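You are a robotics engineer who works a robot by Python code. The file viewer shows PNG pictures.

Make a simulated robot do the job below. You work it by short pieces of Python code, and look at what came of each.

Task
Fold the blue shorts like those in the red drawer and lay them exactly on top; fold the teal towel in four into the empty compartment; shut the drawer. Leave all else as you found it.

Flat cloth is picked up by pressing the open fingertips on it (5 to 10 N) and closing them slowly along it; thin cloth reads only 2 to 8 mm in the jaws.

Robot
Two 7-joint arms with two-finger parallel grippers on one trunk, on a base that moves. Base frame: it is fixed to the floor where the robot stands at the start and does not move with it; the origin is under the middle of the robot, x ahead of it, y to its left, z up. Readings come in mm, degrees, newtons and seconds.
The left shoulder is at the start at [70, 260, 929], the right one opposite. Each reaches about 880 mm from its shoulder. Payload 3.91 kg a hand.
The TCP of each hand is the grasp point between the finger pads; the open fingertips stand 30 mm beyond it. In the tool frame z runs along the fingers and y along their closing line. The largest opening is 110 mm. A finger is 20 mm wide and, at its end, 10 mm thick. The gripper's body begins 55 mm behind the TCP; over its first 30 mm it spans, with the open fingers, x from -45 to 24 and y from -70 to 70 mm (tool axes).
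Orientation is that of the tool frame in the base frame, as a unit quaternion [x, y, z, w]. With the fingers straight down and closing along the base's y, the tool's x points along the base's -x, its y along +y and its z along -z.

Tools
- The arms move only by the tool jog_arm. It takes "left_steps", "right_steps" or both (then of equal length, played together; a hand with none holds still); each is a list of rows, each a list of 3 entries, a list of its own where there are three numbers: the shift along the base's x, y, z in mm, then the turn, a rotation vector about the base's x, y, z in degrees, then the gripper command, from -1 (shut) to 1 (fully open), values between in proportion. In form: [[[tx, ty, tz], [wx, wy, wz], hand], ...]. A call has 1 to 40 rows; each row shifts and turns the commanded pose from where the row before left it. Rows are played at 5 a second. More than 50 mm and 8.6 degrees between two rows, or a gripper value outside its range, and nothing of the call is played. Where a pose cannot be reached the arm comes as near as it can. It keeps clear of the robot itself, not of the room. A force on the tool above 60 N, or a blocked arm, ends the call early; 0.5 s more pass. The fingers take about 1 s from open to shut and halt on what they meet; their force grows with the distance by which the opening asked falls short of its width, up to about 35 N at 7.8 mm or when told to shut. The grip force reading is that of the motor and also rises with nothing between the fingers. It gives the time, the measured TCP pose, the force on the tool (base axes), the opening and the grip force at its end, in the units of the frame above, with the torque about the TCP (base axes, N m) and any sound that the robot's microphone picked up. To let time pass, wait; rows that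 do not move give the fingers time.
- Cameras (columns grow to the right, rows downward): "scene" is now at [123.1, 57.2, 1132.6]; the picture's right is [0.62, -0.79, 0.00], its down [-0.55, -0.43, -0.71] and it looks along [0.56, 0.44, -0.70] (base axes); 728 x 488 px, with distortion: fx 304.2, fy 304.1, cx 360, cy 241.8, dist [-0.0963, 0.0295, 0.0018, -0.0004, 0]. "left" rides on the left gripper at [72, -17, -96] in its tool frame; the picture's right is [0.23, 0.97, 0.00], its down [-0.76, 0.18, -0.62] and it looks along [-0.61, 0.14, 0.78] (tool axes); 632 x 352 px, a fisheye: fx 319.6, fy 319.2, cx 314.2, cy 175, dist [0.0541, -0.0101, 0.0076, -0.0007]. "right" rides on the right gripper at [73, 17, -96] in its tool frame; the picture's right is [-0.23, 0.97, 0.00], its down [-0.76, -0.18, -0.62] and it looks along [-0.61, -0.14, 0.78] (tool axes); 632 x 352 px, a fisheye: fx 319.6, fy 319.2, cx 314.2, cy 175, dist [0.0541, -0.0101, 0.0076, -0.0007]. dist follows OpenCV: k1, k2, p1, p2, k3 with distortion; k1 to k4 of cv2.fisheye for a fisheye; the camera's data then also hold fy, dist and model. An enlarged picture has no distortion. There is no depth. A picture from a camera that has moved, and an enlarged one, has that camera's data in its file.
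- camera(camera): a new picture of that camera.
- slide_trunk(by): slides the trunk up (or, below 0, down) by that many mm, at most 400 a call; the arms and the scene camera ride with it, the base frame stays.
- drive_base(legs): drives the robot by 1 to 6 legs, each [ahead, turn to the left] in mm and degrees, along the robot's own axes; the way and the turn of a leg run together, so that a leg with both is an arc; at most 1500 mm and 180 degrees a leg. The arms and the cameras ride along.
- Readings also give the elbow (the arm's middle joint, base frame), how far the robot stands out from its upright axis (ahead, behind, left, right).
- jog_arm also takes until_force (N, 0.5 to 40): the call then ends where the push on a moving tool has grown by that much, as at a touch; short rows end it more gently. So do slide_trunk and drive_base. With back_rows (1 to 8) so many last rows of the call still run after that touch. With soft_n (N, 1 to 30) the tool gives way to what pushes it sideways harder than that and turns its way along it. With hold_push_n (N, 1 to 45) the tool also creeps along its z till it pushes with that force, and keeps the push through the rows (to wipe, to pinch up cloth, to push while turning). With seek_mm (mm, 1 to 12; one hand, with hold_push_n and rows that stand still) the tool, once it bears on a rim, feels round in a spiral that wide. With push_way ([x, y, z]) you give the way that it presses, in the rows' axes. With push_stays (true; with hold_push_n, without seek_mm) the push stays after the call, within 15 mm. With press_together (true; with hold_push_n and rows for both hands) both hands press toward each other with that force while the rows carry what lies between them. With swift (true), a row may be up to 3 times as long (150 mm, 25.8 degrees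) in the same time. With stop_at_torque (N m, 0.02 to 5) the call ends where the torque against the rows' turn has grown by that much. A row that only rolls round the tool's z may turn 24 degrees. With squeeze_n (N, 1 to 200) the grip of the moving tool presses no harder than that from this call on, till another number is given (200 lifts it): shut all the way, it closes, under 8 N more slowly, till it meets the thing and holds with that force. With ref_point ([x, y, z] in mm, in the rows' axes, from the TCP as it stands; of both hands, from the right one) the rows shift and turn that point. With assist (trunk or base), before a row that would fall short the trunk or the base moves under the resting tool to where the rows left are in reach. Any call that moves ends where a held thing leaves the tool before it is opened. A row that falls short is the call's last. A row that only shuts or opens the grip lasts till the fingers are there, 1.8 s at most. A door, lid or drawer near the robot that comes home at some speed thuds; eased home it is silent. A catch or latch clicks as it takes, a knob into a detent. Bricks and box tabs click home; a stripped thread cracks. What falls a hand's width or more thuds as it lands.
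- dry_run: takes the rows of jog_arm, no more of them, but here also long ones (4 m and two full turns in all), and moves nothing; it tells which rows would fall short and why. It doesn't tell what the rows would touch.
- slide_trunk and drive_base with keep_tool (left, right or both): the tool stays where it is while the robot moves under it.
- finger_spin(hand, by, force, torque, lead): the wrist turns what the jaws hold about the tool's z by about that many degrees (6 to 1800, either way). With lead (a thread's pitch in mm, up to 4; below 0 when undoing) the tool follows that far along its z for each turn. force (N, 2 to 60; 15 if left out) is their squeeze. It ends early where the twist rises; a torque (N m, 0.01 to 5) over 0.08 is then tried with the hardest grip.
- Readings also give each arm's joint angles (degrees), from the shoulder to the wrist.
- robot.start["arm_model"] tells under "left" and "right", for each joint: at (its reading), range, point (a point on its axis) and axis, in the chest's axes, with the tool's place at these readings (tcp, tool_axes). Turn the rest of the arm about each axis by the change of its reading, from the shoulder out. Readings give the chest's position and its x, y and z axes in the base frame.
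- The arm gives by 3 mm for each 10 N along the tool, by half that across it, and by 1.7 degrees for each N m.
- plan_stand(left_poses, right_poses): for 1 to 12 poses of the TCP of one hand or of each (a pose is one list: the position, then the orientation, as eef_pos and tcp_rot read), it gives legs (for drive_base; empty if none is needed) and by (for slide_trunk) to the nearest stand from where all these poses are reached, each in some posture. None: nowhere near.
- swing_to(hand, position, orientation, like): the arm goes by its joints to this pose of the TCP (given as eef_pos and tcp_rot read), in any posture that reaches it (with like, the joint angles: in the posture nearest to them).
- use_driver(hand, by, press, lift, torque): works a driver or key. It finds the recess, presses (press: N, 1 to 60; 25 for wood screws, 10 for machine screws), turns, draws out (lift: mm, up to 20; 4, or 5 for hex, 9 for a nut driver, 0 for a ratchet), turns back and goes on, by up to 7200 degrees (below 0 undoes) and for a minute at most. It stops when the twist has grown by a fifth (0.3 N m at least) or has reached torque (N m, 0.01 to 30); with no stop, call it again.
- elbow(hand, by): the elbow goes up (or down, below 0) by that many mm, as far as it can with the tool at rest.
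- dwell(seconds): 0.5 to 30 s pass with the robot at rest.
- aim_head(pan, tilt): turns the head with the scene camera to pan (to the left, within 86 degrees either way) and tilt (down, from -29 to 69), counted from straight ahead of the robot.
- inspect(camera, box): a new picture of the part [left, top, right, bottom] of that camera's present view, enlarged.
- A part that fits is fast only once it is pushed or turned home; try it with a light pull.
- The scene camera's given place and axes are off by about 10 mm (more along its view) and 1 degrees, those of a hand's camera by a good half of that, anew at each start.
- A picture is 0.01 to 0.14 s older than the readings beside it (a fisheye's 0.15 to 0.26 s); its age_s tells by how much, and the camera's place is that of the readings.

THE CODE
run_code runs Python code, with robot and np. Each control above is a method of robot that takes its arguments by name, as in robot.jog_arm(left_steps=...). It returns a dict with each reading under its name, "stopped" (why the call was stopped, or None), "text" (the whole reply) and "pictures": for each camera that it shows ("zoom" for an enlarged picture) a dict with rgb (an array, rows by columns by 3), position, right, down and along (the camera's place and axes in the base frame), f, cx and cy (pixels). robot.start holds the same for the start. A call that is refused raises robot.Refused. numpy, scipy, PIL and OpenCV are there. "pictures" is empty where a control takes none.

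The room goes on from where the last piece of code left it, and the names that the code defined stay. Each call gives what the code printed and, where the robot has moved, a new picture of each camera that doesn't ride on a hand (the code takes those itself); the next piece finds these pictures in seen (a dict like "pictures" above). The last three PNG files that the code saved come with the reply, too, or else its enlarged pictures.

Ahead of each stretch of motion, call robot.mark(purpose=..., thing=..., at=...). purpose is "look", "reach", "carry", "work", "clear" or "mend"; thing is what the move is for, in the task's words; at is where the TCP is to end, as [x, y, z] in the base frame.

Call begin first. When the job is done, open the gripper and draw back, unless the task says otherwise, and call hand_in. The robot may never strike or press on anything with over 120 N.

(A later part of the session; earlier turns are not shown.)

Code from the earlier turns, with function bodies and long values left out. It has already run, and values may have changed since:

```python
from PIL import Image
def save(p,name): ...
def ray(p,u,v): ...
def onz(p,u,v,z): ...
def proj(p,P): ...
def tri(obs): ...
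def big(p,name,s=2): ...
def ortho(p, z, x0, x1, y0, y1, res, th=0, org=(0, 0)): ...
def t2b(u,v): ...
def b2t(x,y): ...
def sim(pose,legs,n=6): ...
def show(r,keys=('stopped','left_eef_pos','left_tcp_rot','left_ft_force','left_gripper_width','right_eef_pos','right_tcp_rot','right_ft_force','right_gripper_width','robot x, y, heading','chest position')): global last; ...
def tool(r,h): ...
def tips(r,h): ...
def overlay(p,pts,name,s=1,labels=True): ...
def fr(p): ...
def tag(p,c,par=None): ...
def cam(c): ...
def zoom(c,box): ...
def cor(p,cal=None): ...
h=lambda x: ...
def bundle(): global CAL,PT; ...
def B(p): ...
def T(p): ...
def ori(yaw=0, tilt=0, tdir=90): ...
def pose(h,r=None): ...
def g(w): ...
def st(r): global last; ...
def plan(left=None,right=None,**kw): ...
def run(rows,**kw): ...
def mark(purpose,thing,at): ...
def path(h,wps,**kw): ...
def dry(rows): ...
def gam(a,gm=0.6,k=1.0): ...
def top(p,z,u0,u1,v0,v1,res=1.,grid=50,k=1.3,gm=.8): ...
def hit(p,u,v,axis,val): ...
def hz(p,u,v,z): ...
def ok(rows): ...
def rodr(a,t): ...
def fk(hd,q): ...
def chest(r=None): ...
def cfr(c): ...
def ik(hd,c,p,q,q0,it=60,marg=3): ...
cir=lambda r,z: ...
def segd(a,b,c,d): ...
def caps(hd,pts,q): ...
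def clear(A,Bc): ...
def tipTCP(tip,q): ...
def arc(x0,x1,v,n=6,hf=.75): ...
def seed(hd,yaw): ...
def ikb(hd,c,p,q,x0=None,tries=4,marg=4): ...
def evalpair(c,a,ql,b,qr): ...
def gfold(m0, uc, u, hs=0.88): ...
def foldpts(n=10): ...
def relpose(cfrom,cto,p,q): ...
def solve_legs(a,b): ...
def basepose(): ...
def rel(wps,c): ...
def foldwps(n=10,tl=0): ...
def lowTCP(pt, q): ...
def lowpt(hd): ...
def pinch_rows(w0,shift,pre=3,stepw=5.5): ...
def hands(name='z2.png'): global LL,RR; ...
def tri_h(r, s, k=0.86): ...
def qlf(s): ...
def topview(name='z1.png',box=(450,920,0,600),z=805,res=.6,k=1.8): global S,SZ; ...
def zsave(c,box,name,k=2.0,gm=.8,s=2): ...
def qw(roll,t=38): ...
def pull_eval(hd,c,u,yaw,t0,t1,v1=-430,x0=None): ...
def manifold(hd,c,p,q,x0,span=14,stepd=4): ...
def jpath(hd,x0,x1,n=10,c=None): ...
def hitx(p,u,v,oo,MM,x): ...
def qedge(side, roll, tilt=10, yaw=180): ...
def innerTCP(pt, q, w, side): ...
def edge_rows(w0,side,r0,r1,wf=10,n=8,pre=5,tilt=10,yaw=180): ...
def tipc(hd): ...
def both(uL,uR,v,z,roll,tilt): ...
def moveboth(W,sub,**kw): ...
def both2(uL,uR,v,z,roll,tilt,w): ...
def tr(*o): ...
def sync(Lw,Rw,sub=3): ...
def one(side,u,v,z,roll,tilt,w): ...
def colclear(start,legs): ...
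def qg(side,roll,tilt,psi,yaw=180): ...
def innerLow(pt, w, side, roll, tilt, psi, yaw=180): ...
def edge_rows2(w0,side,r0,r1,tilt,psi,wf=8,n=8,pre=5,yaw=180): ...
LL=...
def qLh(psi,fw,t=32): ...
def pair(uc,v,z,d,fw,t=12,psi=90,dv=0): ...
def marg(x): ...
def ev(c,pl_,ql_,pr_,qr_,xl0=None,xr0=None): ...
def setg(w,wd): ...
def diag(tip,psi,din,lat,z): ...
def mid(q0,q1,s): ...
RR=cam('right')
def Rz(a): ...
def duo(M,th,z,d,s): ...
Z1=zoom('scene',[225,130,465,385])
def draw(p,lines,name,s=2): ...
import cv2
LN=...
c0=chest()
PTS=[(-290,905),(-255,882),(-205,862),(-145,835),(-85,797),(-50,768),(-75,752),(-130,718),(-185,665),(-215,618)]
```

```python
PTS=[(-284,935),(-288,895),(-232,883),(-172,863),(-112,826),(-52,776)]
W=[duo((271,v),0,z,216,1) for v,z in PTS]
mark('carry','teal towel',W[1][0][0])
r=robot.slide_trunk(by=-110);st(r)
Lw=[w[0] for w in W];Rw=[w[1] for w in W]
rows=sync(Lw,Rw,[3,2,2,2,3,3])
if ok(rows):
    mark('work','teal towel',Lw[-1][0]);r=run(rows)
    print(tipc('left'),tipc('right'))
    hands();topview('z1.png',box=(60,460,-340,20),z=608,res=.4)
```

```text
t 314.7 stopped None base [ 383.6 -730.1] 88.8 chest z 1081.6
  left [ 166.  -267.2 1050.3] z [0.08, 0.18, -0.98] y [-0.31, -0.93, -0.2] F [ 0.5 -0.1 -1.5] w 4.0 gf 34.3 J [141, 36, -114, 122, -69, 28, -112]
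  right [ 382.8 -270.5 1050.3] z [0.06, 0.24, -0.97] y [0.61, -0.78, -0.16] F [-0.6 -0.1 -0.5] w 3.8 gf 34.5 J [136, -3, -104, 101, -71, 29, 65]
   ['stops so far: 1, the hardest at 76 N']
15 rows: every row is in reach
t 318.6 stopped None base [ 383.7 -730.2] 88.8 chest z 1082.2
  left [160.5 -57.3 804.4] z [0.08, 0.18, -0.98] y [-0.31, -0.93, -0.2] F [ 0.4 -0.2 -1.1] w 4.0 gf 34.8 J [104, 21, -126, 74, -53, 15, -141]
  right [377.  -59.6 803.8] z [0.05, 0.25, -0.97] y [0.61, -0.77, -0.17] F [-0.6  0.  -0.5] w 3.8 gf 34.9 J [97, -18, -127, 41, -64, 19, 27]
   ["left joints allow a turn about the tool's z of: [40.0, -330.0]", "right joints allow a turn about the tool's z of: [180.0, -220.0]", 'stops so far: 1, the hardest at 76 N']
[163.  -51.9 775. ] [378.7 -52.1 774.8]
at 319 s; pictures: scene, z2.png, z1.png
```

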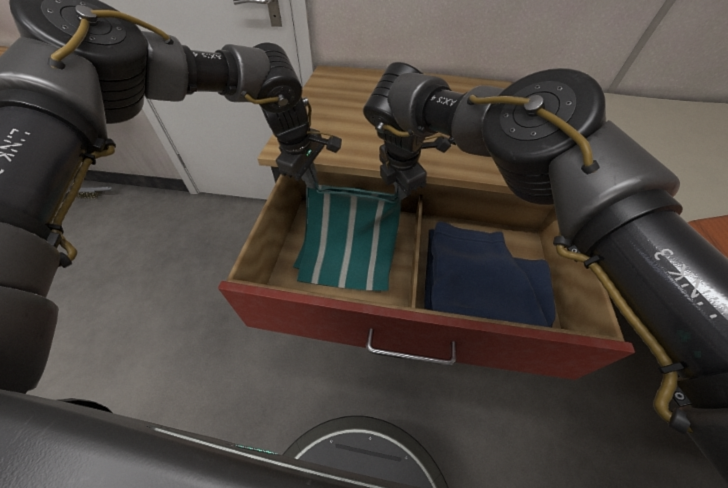

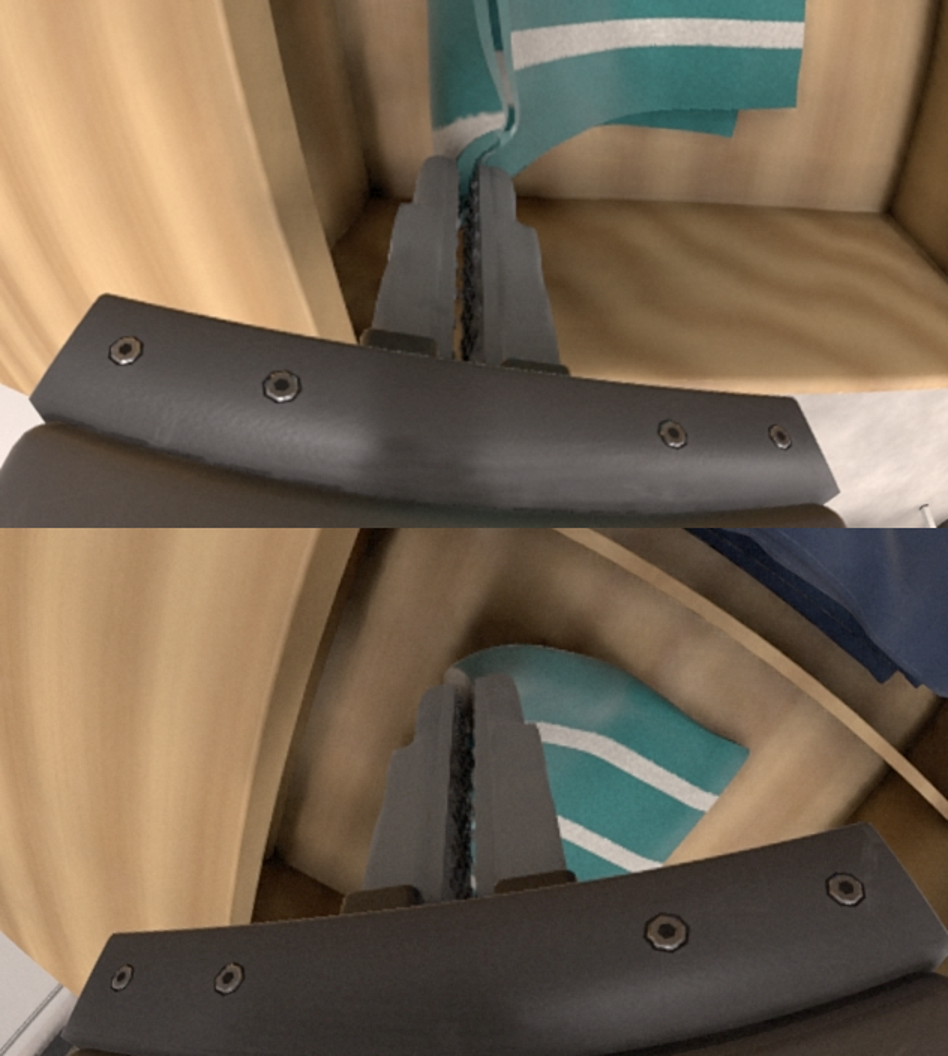

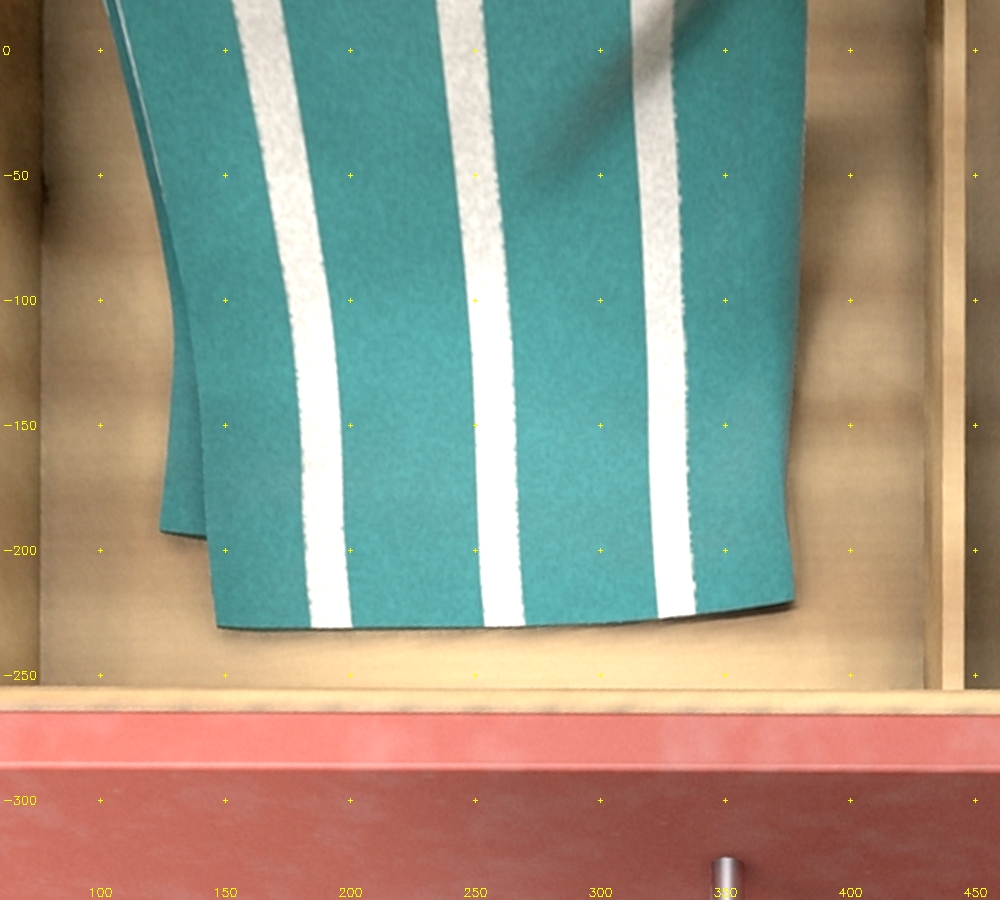

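```python
def duo2(uc,v,z,d,fw,psL=-95,psR=-85,tL=5,tR=0,dv=0,dz=0):
    a=qLh(psL,fw,tL);b=qLh(psR,fw,tR)
    return (tipTCP([uc-d/2,v+dv,z+dz],a),a,-1),(tipTCP([uc+d/2,v-dv,z-dz],b),b,-1)
W=[duo2(272,-50,840,215,14,-102,-68,5,2),duo2(273,-48,908,214,16)]
Lw=[w[0] for w in W];Rw=[w[1] for w in W]
xl=np.array(last['left_joint angles']);xr=np.array(last['right_joint angles'])
for a,b in W: print(ev(chest(),a[0],a[1],b[0],b[1],xl,xr))
rows=sync(Lw,Rw,[3,4])
if ok(rows):
    mark('mend','teal towel',Lw[-1][0]);r=run(rows)
    hands();Z1=zsave('scene',[260,120,440,290],'z1.png',k=1.8)
```

```text
(0, 0, 68, [110, 23, -124, 77, -57, 15, -134], [103, -16, -119, 42, -70, 19, 39])
(0, 0, 72, [116, 23, -121, 78, -62, 17, -127], [108, -14, -112, 42, -76, 18, 52])
7 rows: every row is in reach
t 320.5 stopped None base [ 383.7 -730.2] 88.8 chest z 1081.2
  left [163.5 -56.4 936.5] z [0.09, 0.26, -0.96] y [-0.09, -0.96, -0.27] F [-0.2 -0.  -1.5] w 4.0 gf 34.8 J [116, 24, -120, 78, -62, 17, -127]
  right [380.4 -56.5 936.9] z [0.0, 0.27, -0.96] y [0.09, -0.96, -0.27] F [ 0.1 -0.2 -0.7] w 3.8 gf 34.3 J [109, -15, -116, 43, -73, 22, 54]
   ["left joints allow a turn about the tool's z of: [50.0, -310.0]", "right joints allow a turn about the tool's z of: [130.0, -250.0]", 'stops so far: 1, the hardest at 76 N']
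at 322 s; pictures: scene, z2.png, z1.png
```

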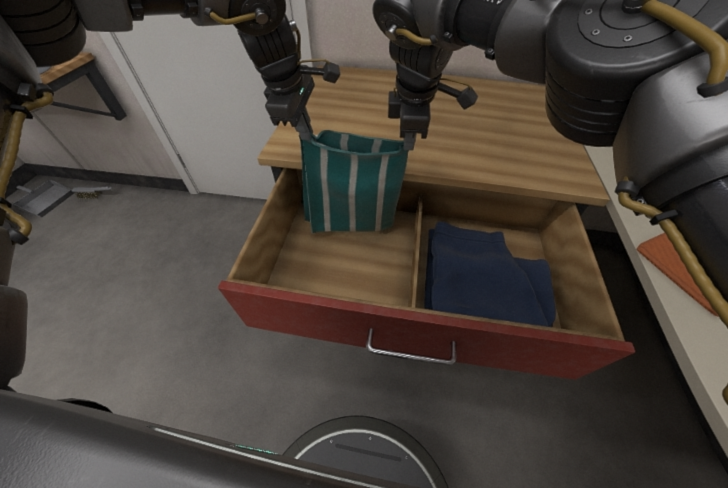

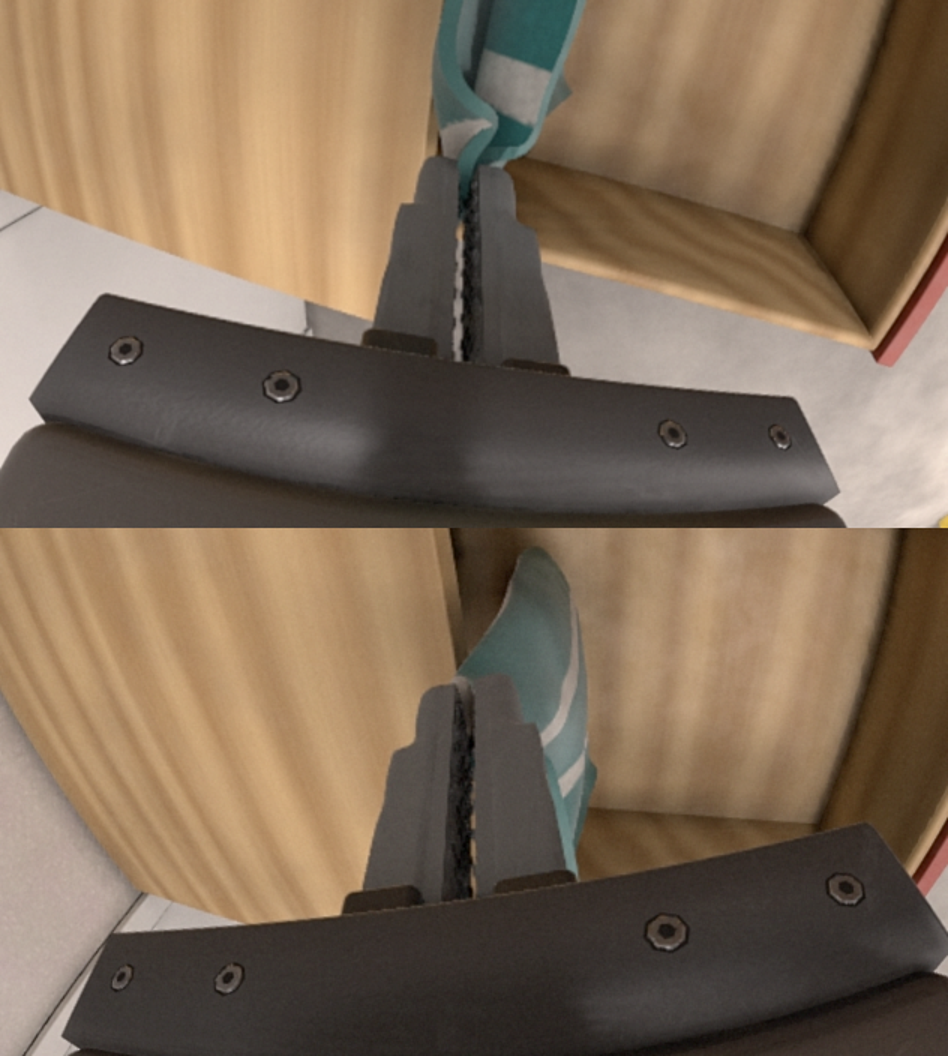

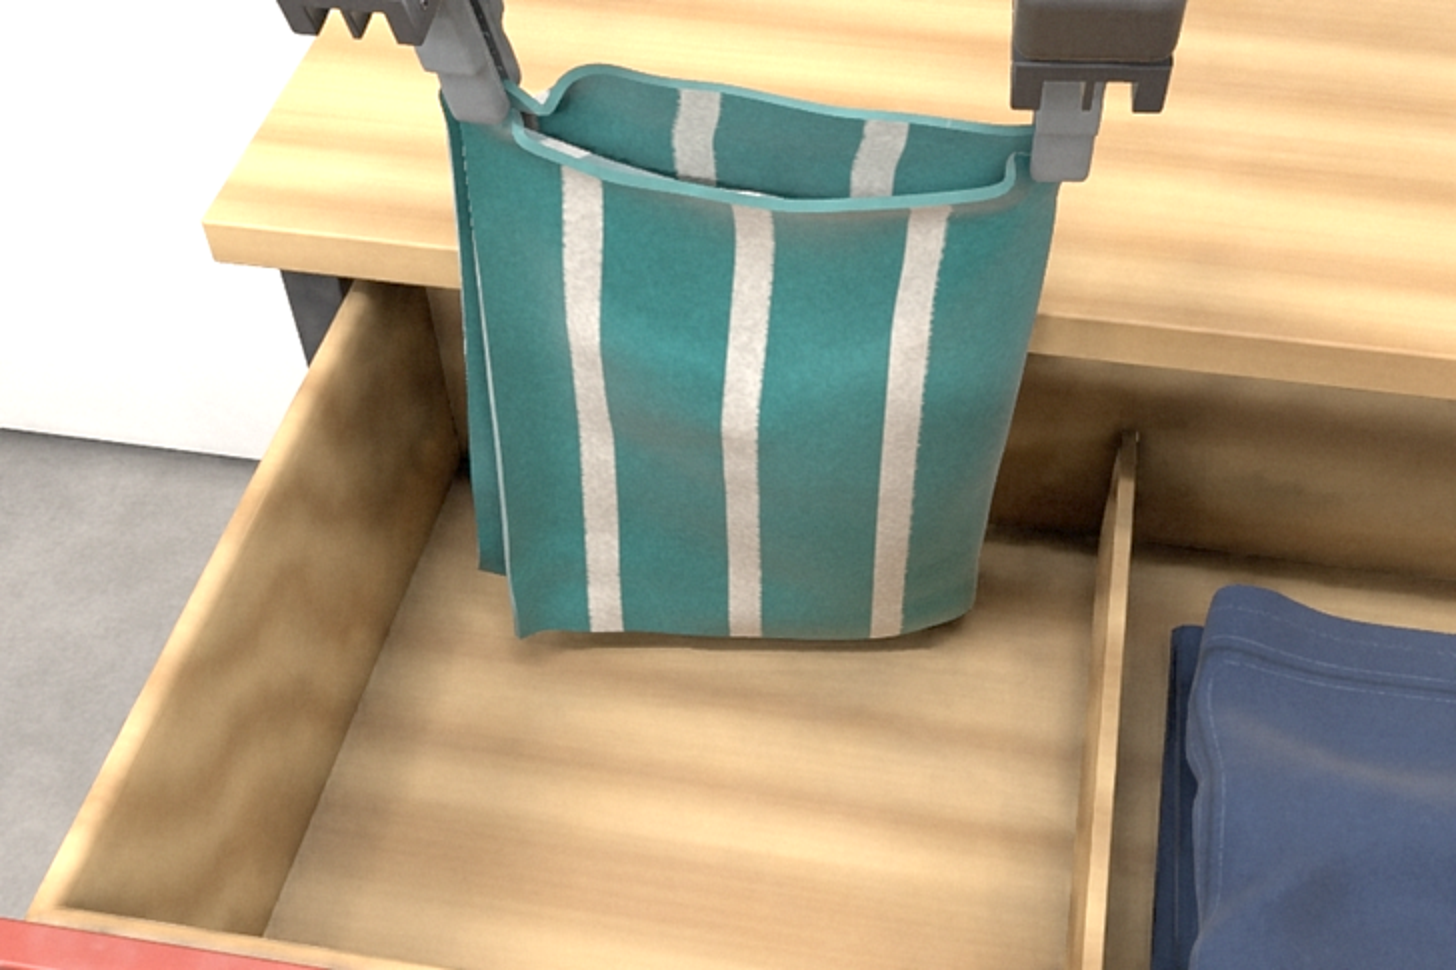

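```python
Za=zsave('scene',[292,118,345,160],'z0.png',k=1.8)
Zl=zsave('left',[260,0,420,160],'z1.png',k=2.0)
Zb=zsave('scene',[385,125,425,165],'z2.png',k=1.8)
print(tr((Z1,520,638),(LL,572/1.5*2,93/1.5*2)))
tl=tipc('left');trr=tipc('right');print(tl,trr)
for z in (620,635,650): print(z,hz(Z1,h(479),h(570),z),hz(Z1,h(520),h(638),z),hz(Z1,h(975),h(610),z))
E1=[(508,82),(540,110),(560,85),(595,66),(650,75),(700,85),(760,98),(880,117),(1030,133)]
E2=[(510,118),(518,135),(560,158),(650,182),(760,202),(830,206),(930,202),(1005,188),(1015,157),(1032,157)]
for E in (E1,E2):
    P=np.array([hz(Z1,h(a),h(b),905) for a,b in E]);print(np.round(P[:,:2]).tolist(),np.linalg.norm(np.diff(P,axis=0),axis=1).sum(),np.linalg.norm(P[0]-P[-1]))
```

```text
(array([145.8, -68.3, 610.7]), array([1.3, 1.3]))
[166.2 -48.5 907.7] [380.4 -48.3 908. ]
620 [114.8 -34.9 620. ] [147.7 -75.8 620. ] [369.8 -20.  620. ]
635 [120.7 -47.7 635. ] [152.9 -87.6 635. ] [369.9 -33.1 635. ]
650 [126.7 -60.5 650. ] [158.1 -99.5 650. ] [370.  -46.2 650. ]
[[170.0, -35.0], [186.0, -51.0], [190.0, -33.0], [200.0, -19.0], [222.0, -21.0], [242.0, -25.0], [266.0, -30.0], [312.0, -35.0], [368.0, -36.0]] 227.75182971286864 198.23562887968342
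[[177.0, -57.0], [182.0, -67.0], [201.0, -79.0], [237.0, -88.0], [277.0, -93.0], [302.0, -91.0], [336.0, -83.0], [362.0, -71.0], [364.0, -51.0], [370.0, -50.0]] 224.64923961474412 193.22867344862559
at 325 s; pictures: z0.png, z1.png, z2.png
```

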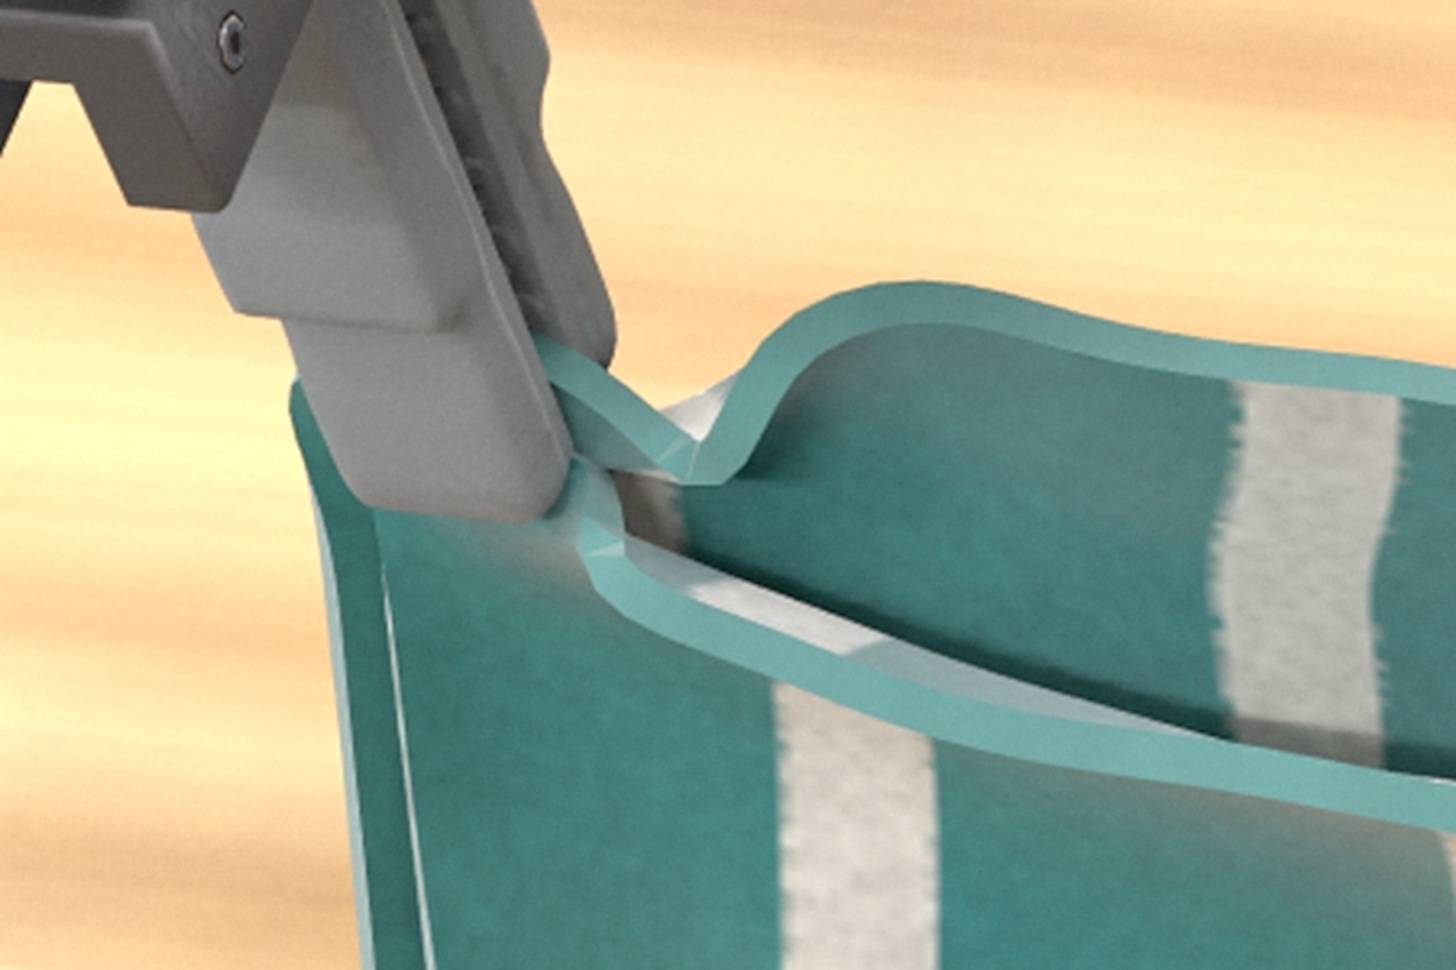

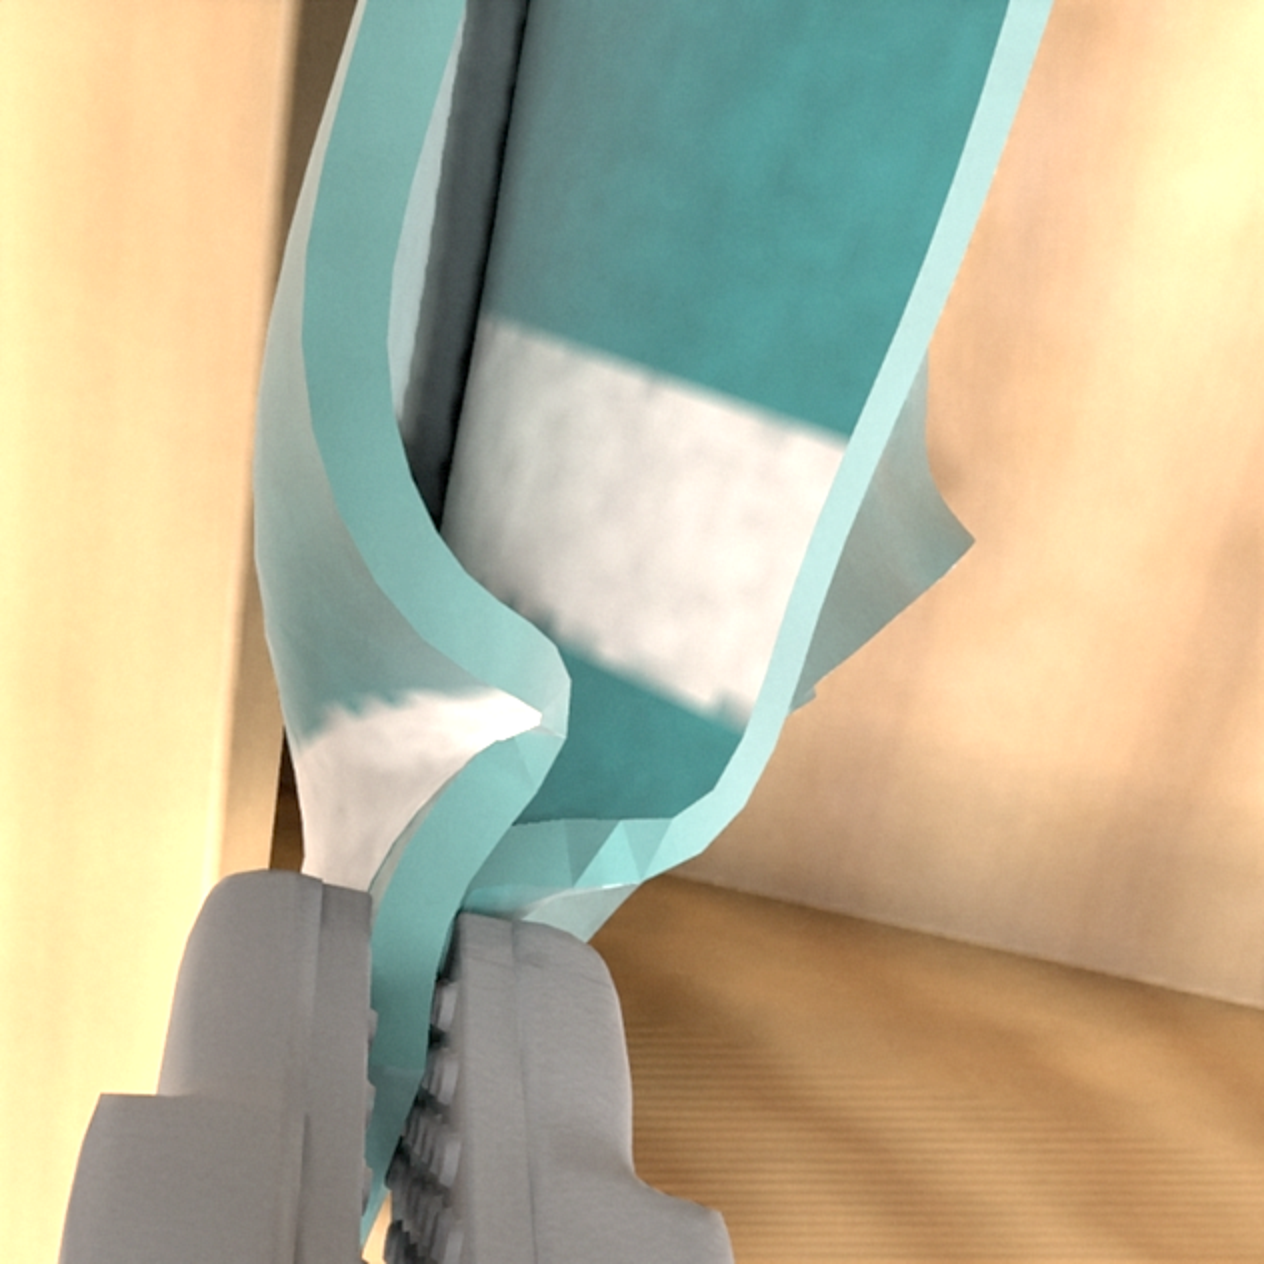

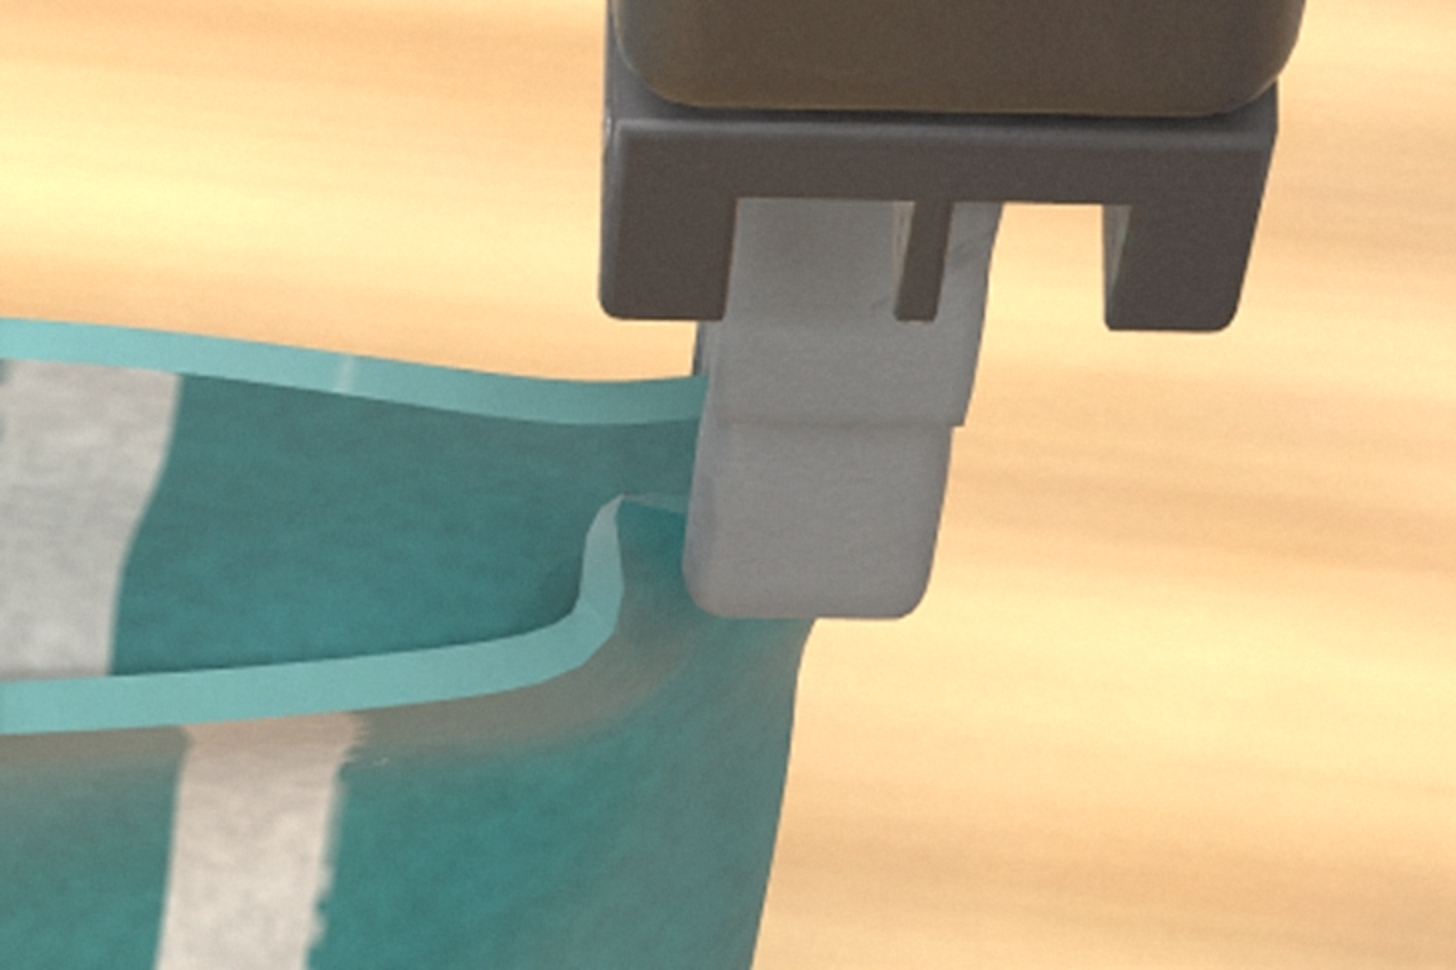

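```python
W=[duo2(272,-70,900,217,14),duo2(272,-102,892,219,12),duo2(272,-112,866,219,10)]
Lw=[w[0] for w in W];Rw=[w[1] for w in W]
rows=sync(Lw,Rw,[2,2,3])
if ok(rows):
    mark('work','teal towel',Lw[-1][0]);r=run(rows)
    hands();Z1=zsave('scene',[260,130,440,290],'z1.png',k=1.8)
```

```text
7 rows: every row is in reach
t 326.7 stopped None base [ 383.6 -730.1] 88.8 chest z 1081.1
  left [ 159.5 -117.5  895.6] z [0.08, 0.17, -0.98] y [-0.09, -0.98, -0.18] F [ 0.7  0.3 -1.4] w 4.0 gf 35.1 J [114, 29, -119, 92, -63, 14, -120]
  right [ 380.9 -117.4  895.1] z [0.0, 0.18, -0.98] y [0.08, -0.98, -0.17] F [-1.  -0.  -0.3] w 3.8 gf 34.4 J [110, -9, -114, 65, -70, 19, 69]
   ["left joints allow a turn about the tool's z of: [60.0, -300.0]", "right joints allow a turn about the tool's z of: [110.0, -260.0]", 'stops so far: 1, the hardest at 76 N']
at 328 s; pictures: scene, z2.png, z1.png
```

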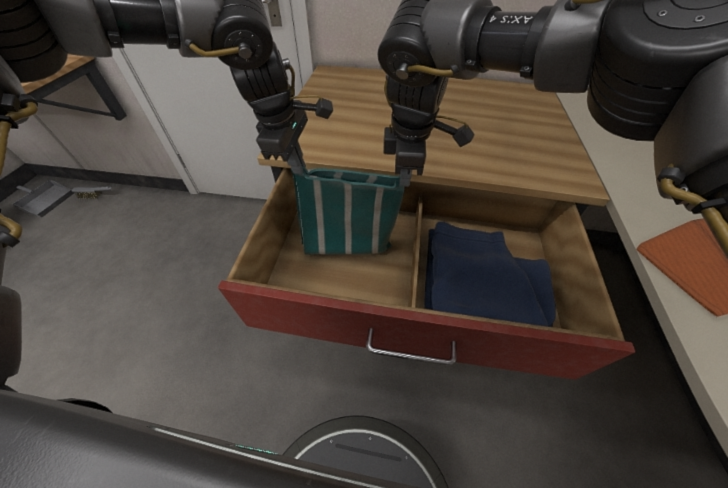

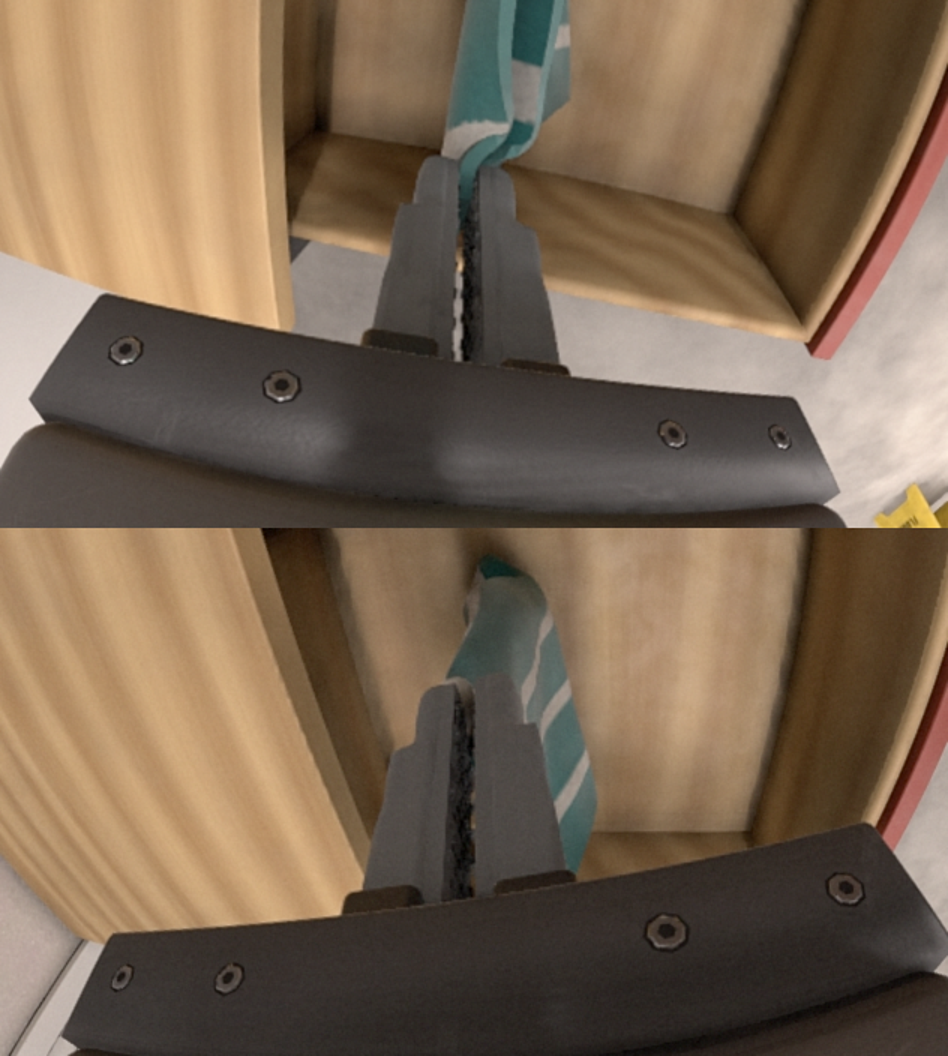

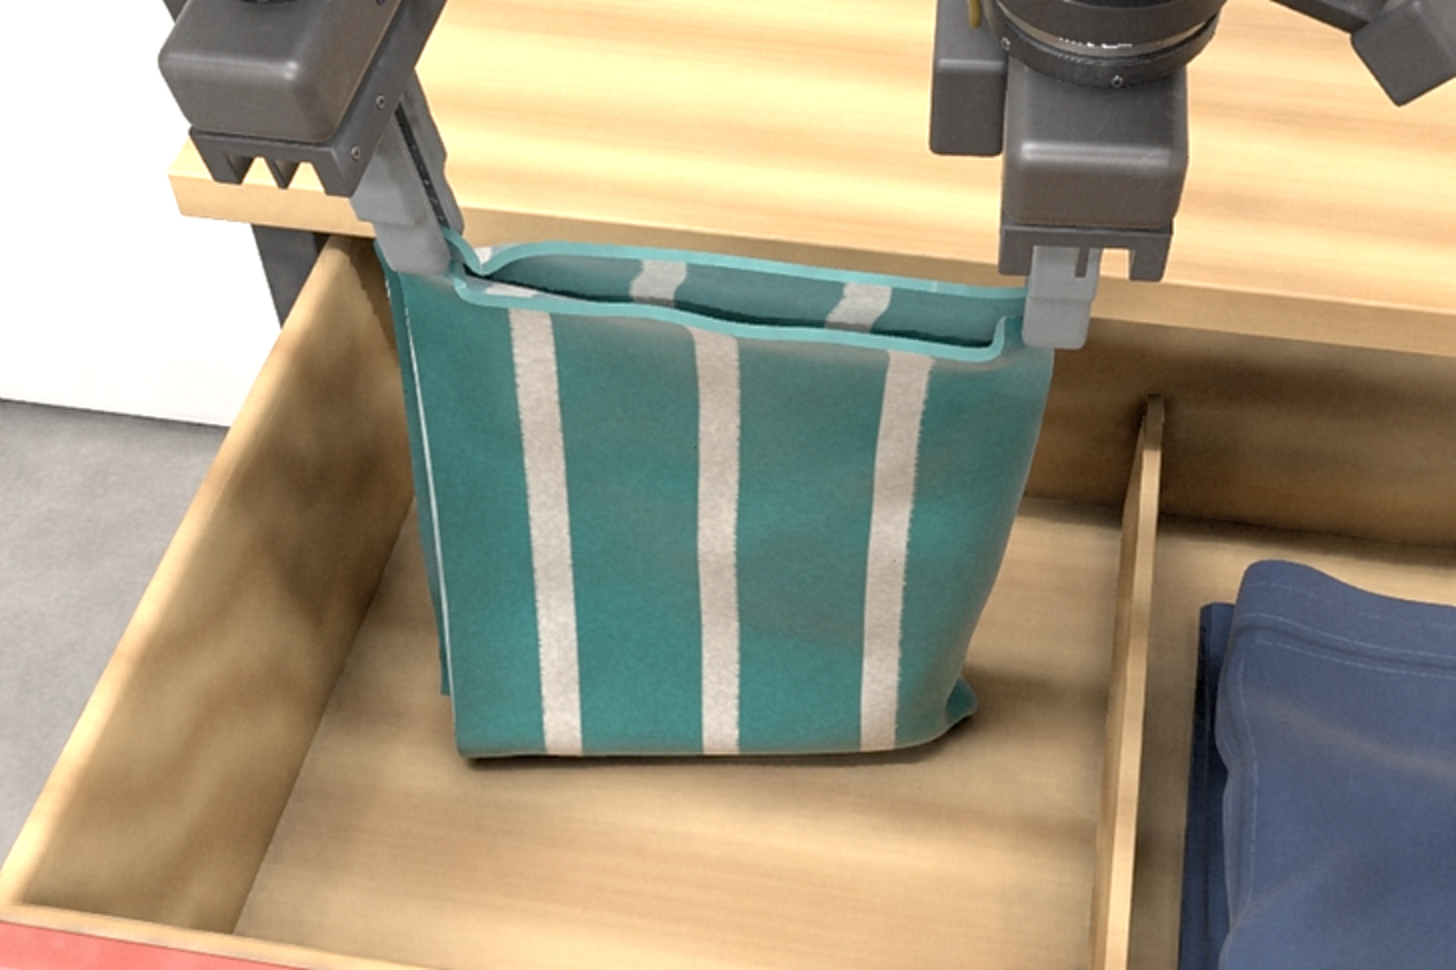

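```python
print(hz(Z1,h(441),h(694),608),hz(Z1,h(460),h(757),612),hz(Z1,h(975),h(710),606))
W=[duo2(271,-158,832,218,8),duo2(270,-210,790,218,5),duo2(269,-256,758,218,2)]
Lw=[w[0] for w in W];Rw=[w[1] for w in W]
rows=sync(Lw,Rw,[3,3,3])
if ok(rows):
    mark('work','teal towel',Lw[-1][0]);r=run(rows)
    hands();Z1=zsave('scene',[240,170,440,320],'z1.png',k=1.8)
    Image.fromarray(np.hstack([top(LL,607,80,300,-260,-40,.35,k=2),top(RR,607,220,440,-260,-40,.35,k=2)])).save('z0.png')
```

```text
[ 126.  -116.6  608. ] [ 146.  -152.3  612. ] [370.1 -83.5 606. ]
9 rows: every row is in reach
t 329.9 stopped None base [ 383.6 -730.1] 88.8 chest z 1081.4
  left [ 157.6 -256.6  787.8] z [0.09, 0.02, -1.0] y [-0.09, -1.0, -0.03] F [ 0.7  0.  -1. ] w 4.0 gf 35.0 J [105, 36, -121, 117, -60, 1, -105]
  right [ 378.3 -256.7  788.3] z [-0.0, 0.03, -1.0] y [0.09, -1.0, -0.03] F [-0.7 -0.  -0.3] w 3.6 gf 35.7 J [99, -3, -110, 94, -69, 6, 91]
   ["left joints allow a turn about the tool's z of: [70.0, -280.0]", "right joints allow a turn about the tool's z of: [80.0, -280.0]", 'stops so far: 1, the hardest at 76 N']
at 331 s; pictures: scene, z2.png, z1.png, z0.png
```

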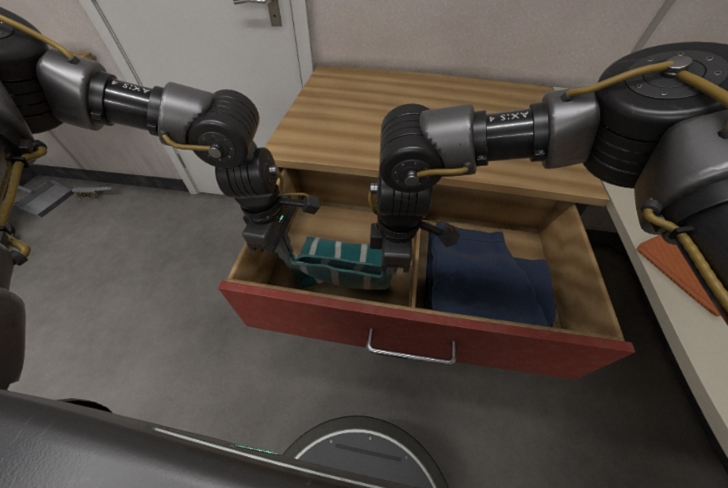

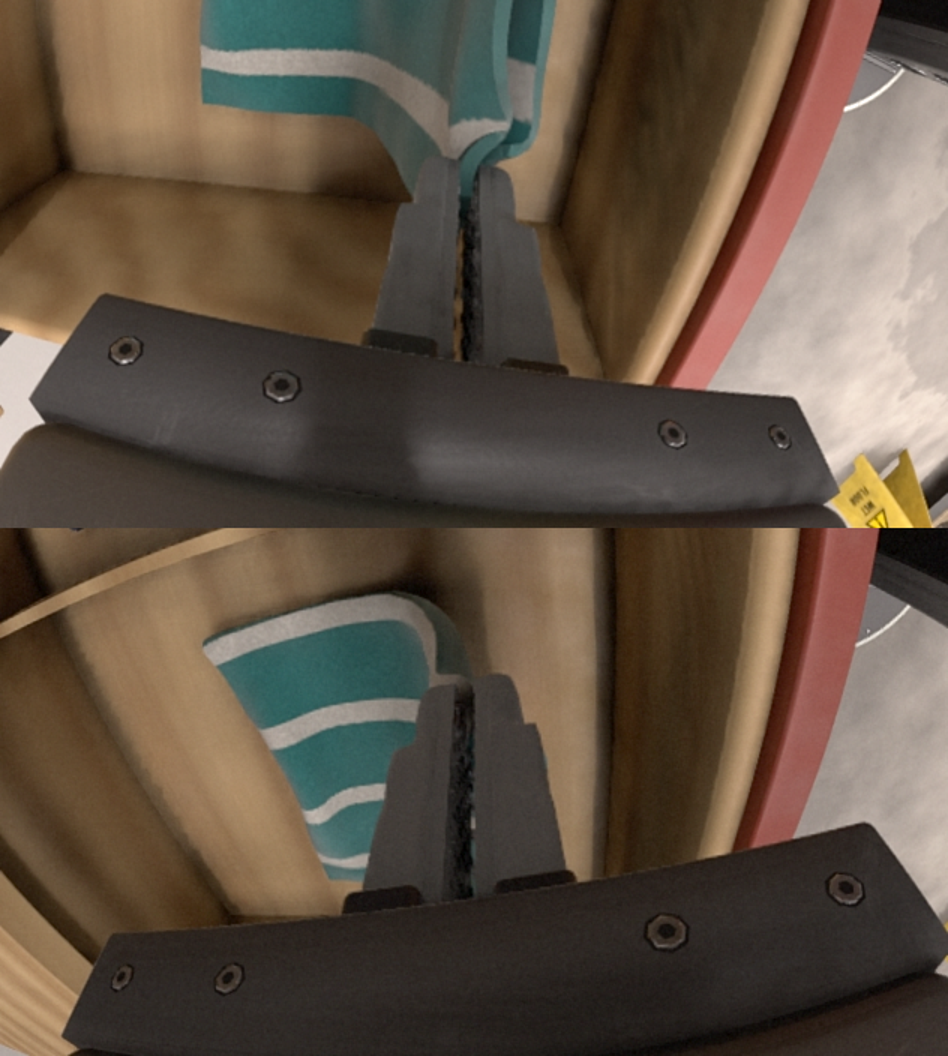

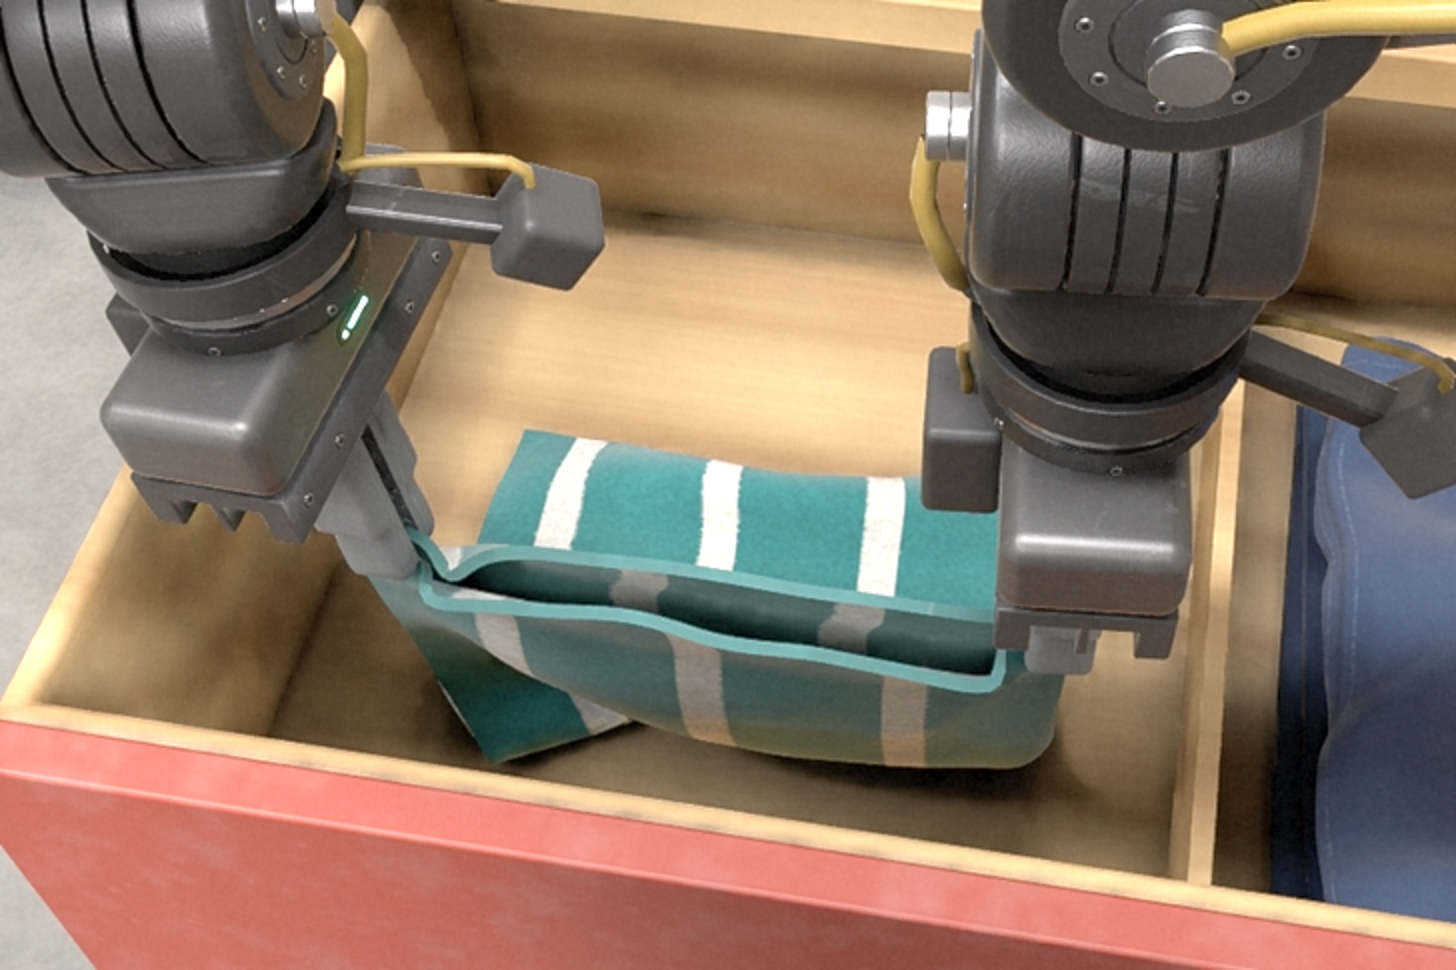

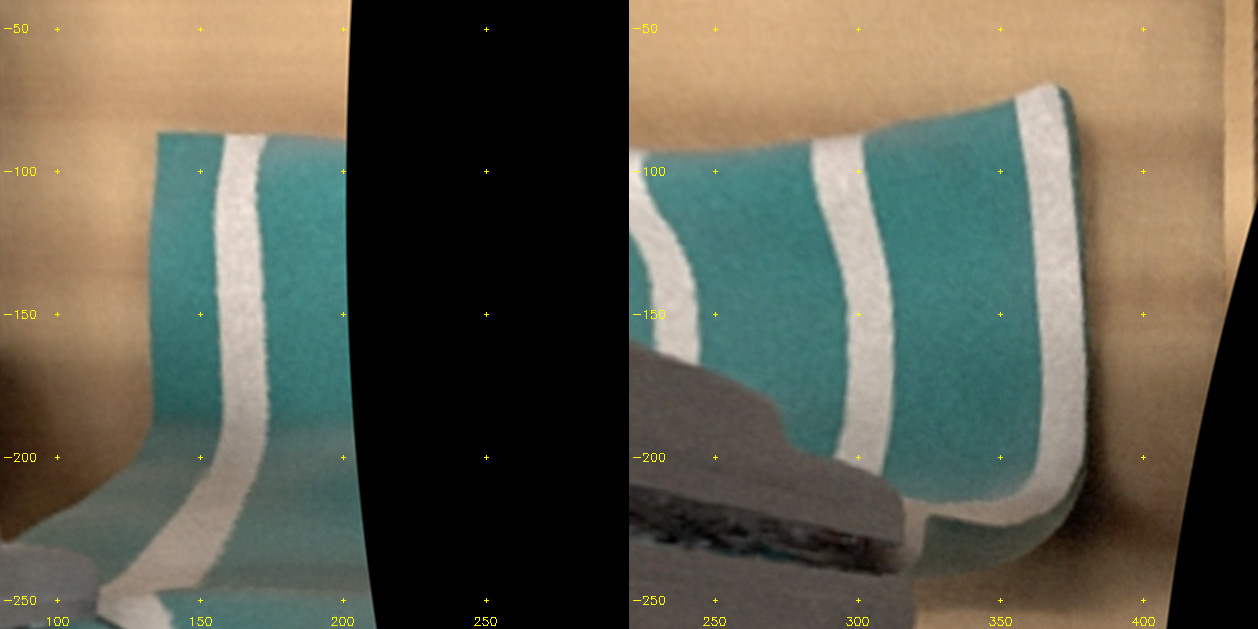

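```python
W=[duo2(280,-245,830,217,6),duo2(296,-232,925,217,10,-105,-70)]
Lw=[w[0] for w in W];Rw=[w[1] for w in W]
rows=sync(Lw,Rw,[3,4])
if ok(rows):
    mark('mend','teal towel',Lw[-1][0]);r=run(rows)
    hands();Z1=zsave('scene',[240,150,440,320],'z1.png',k=1.8)
```

```text
7 rows: every row is in reach
t 332.4 stopped None base [ 383.7 -730.2] 88.8 chest z 1082.1
  left [ 185.  -236.6  955.3] z [0.09, 0.15, -0.98] y [-0.26, -0.95, -0.17] F [ 0.2  0.  -1.2] w 3.8 gf 35.0 J [125, 33, -113, 120, -67, 15, -108]
  right [ 404.4 -237.   954.5] z [0.0, 0.18, -0.98] y [0.34, -0.93, -0.17] F [-0.3  0.  -0.6] w 3.8 gf 35.0 J [121, 2, -106, 101, -71, 17, 79]
   ["left joints allow a turn about the tool's z of: [60.0, -280.0]", "right joints allow a turn about the tool's z of: [90.0, -260.0]", 'stops so far: 1, the hardest at 76 N']
at 334 s; pictures: scene, z2.png, z1.png
```

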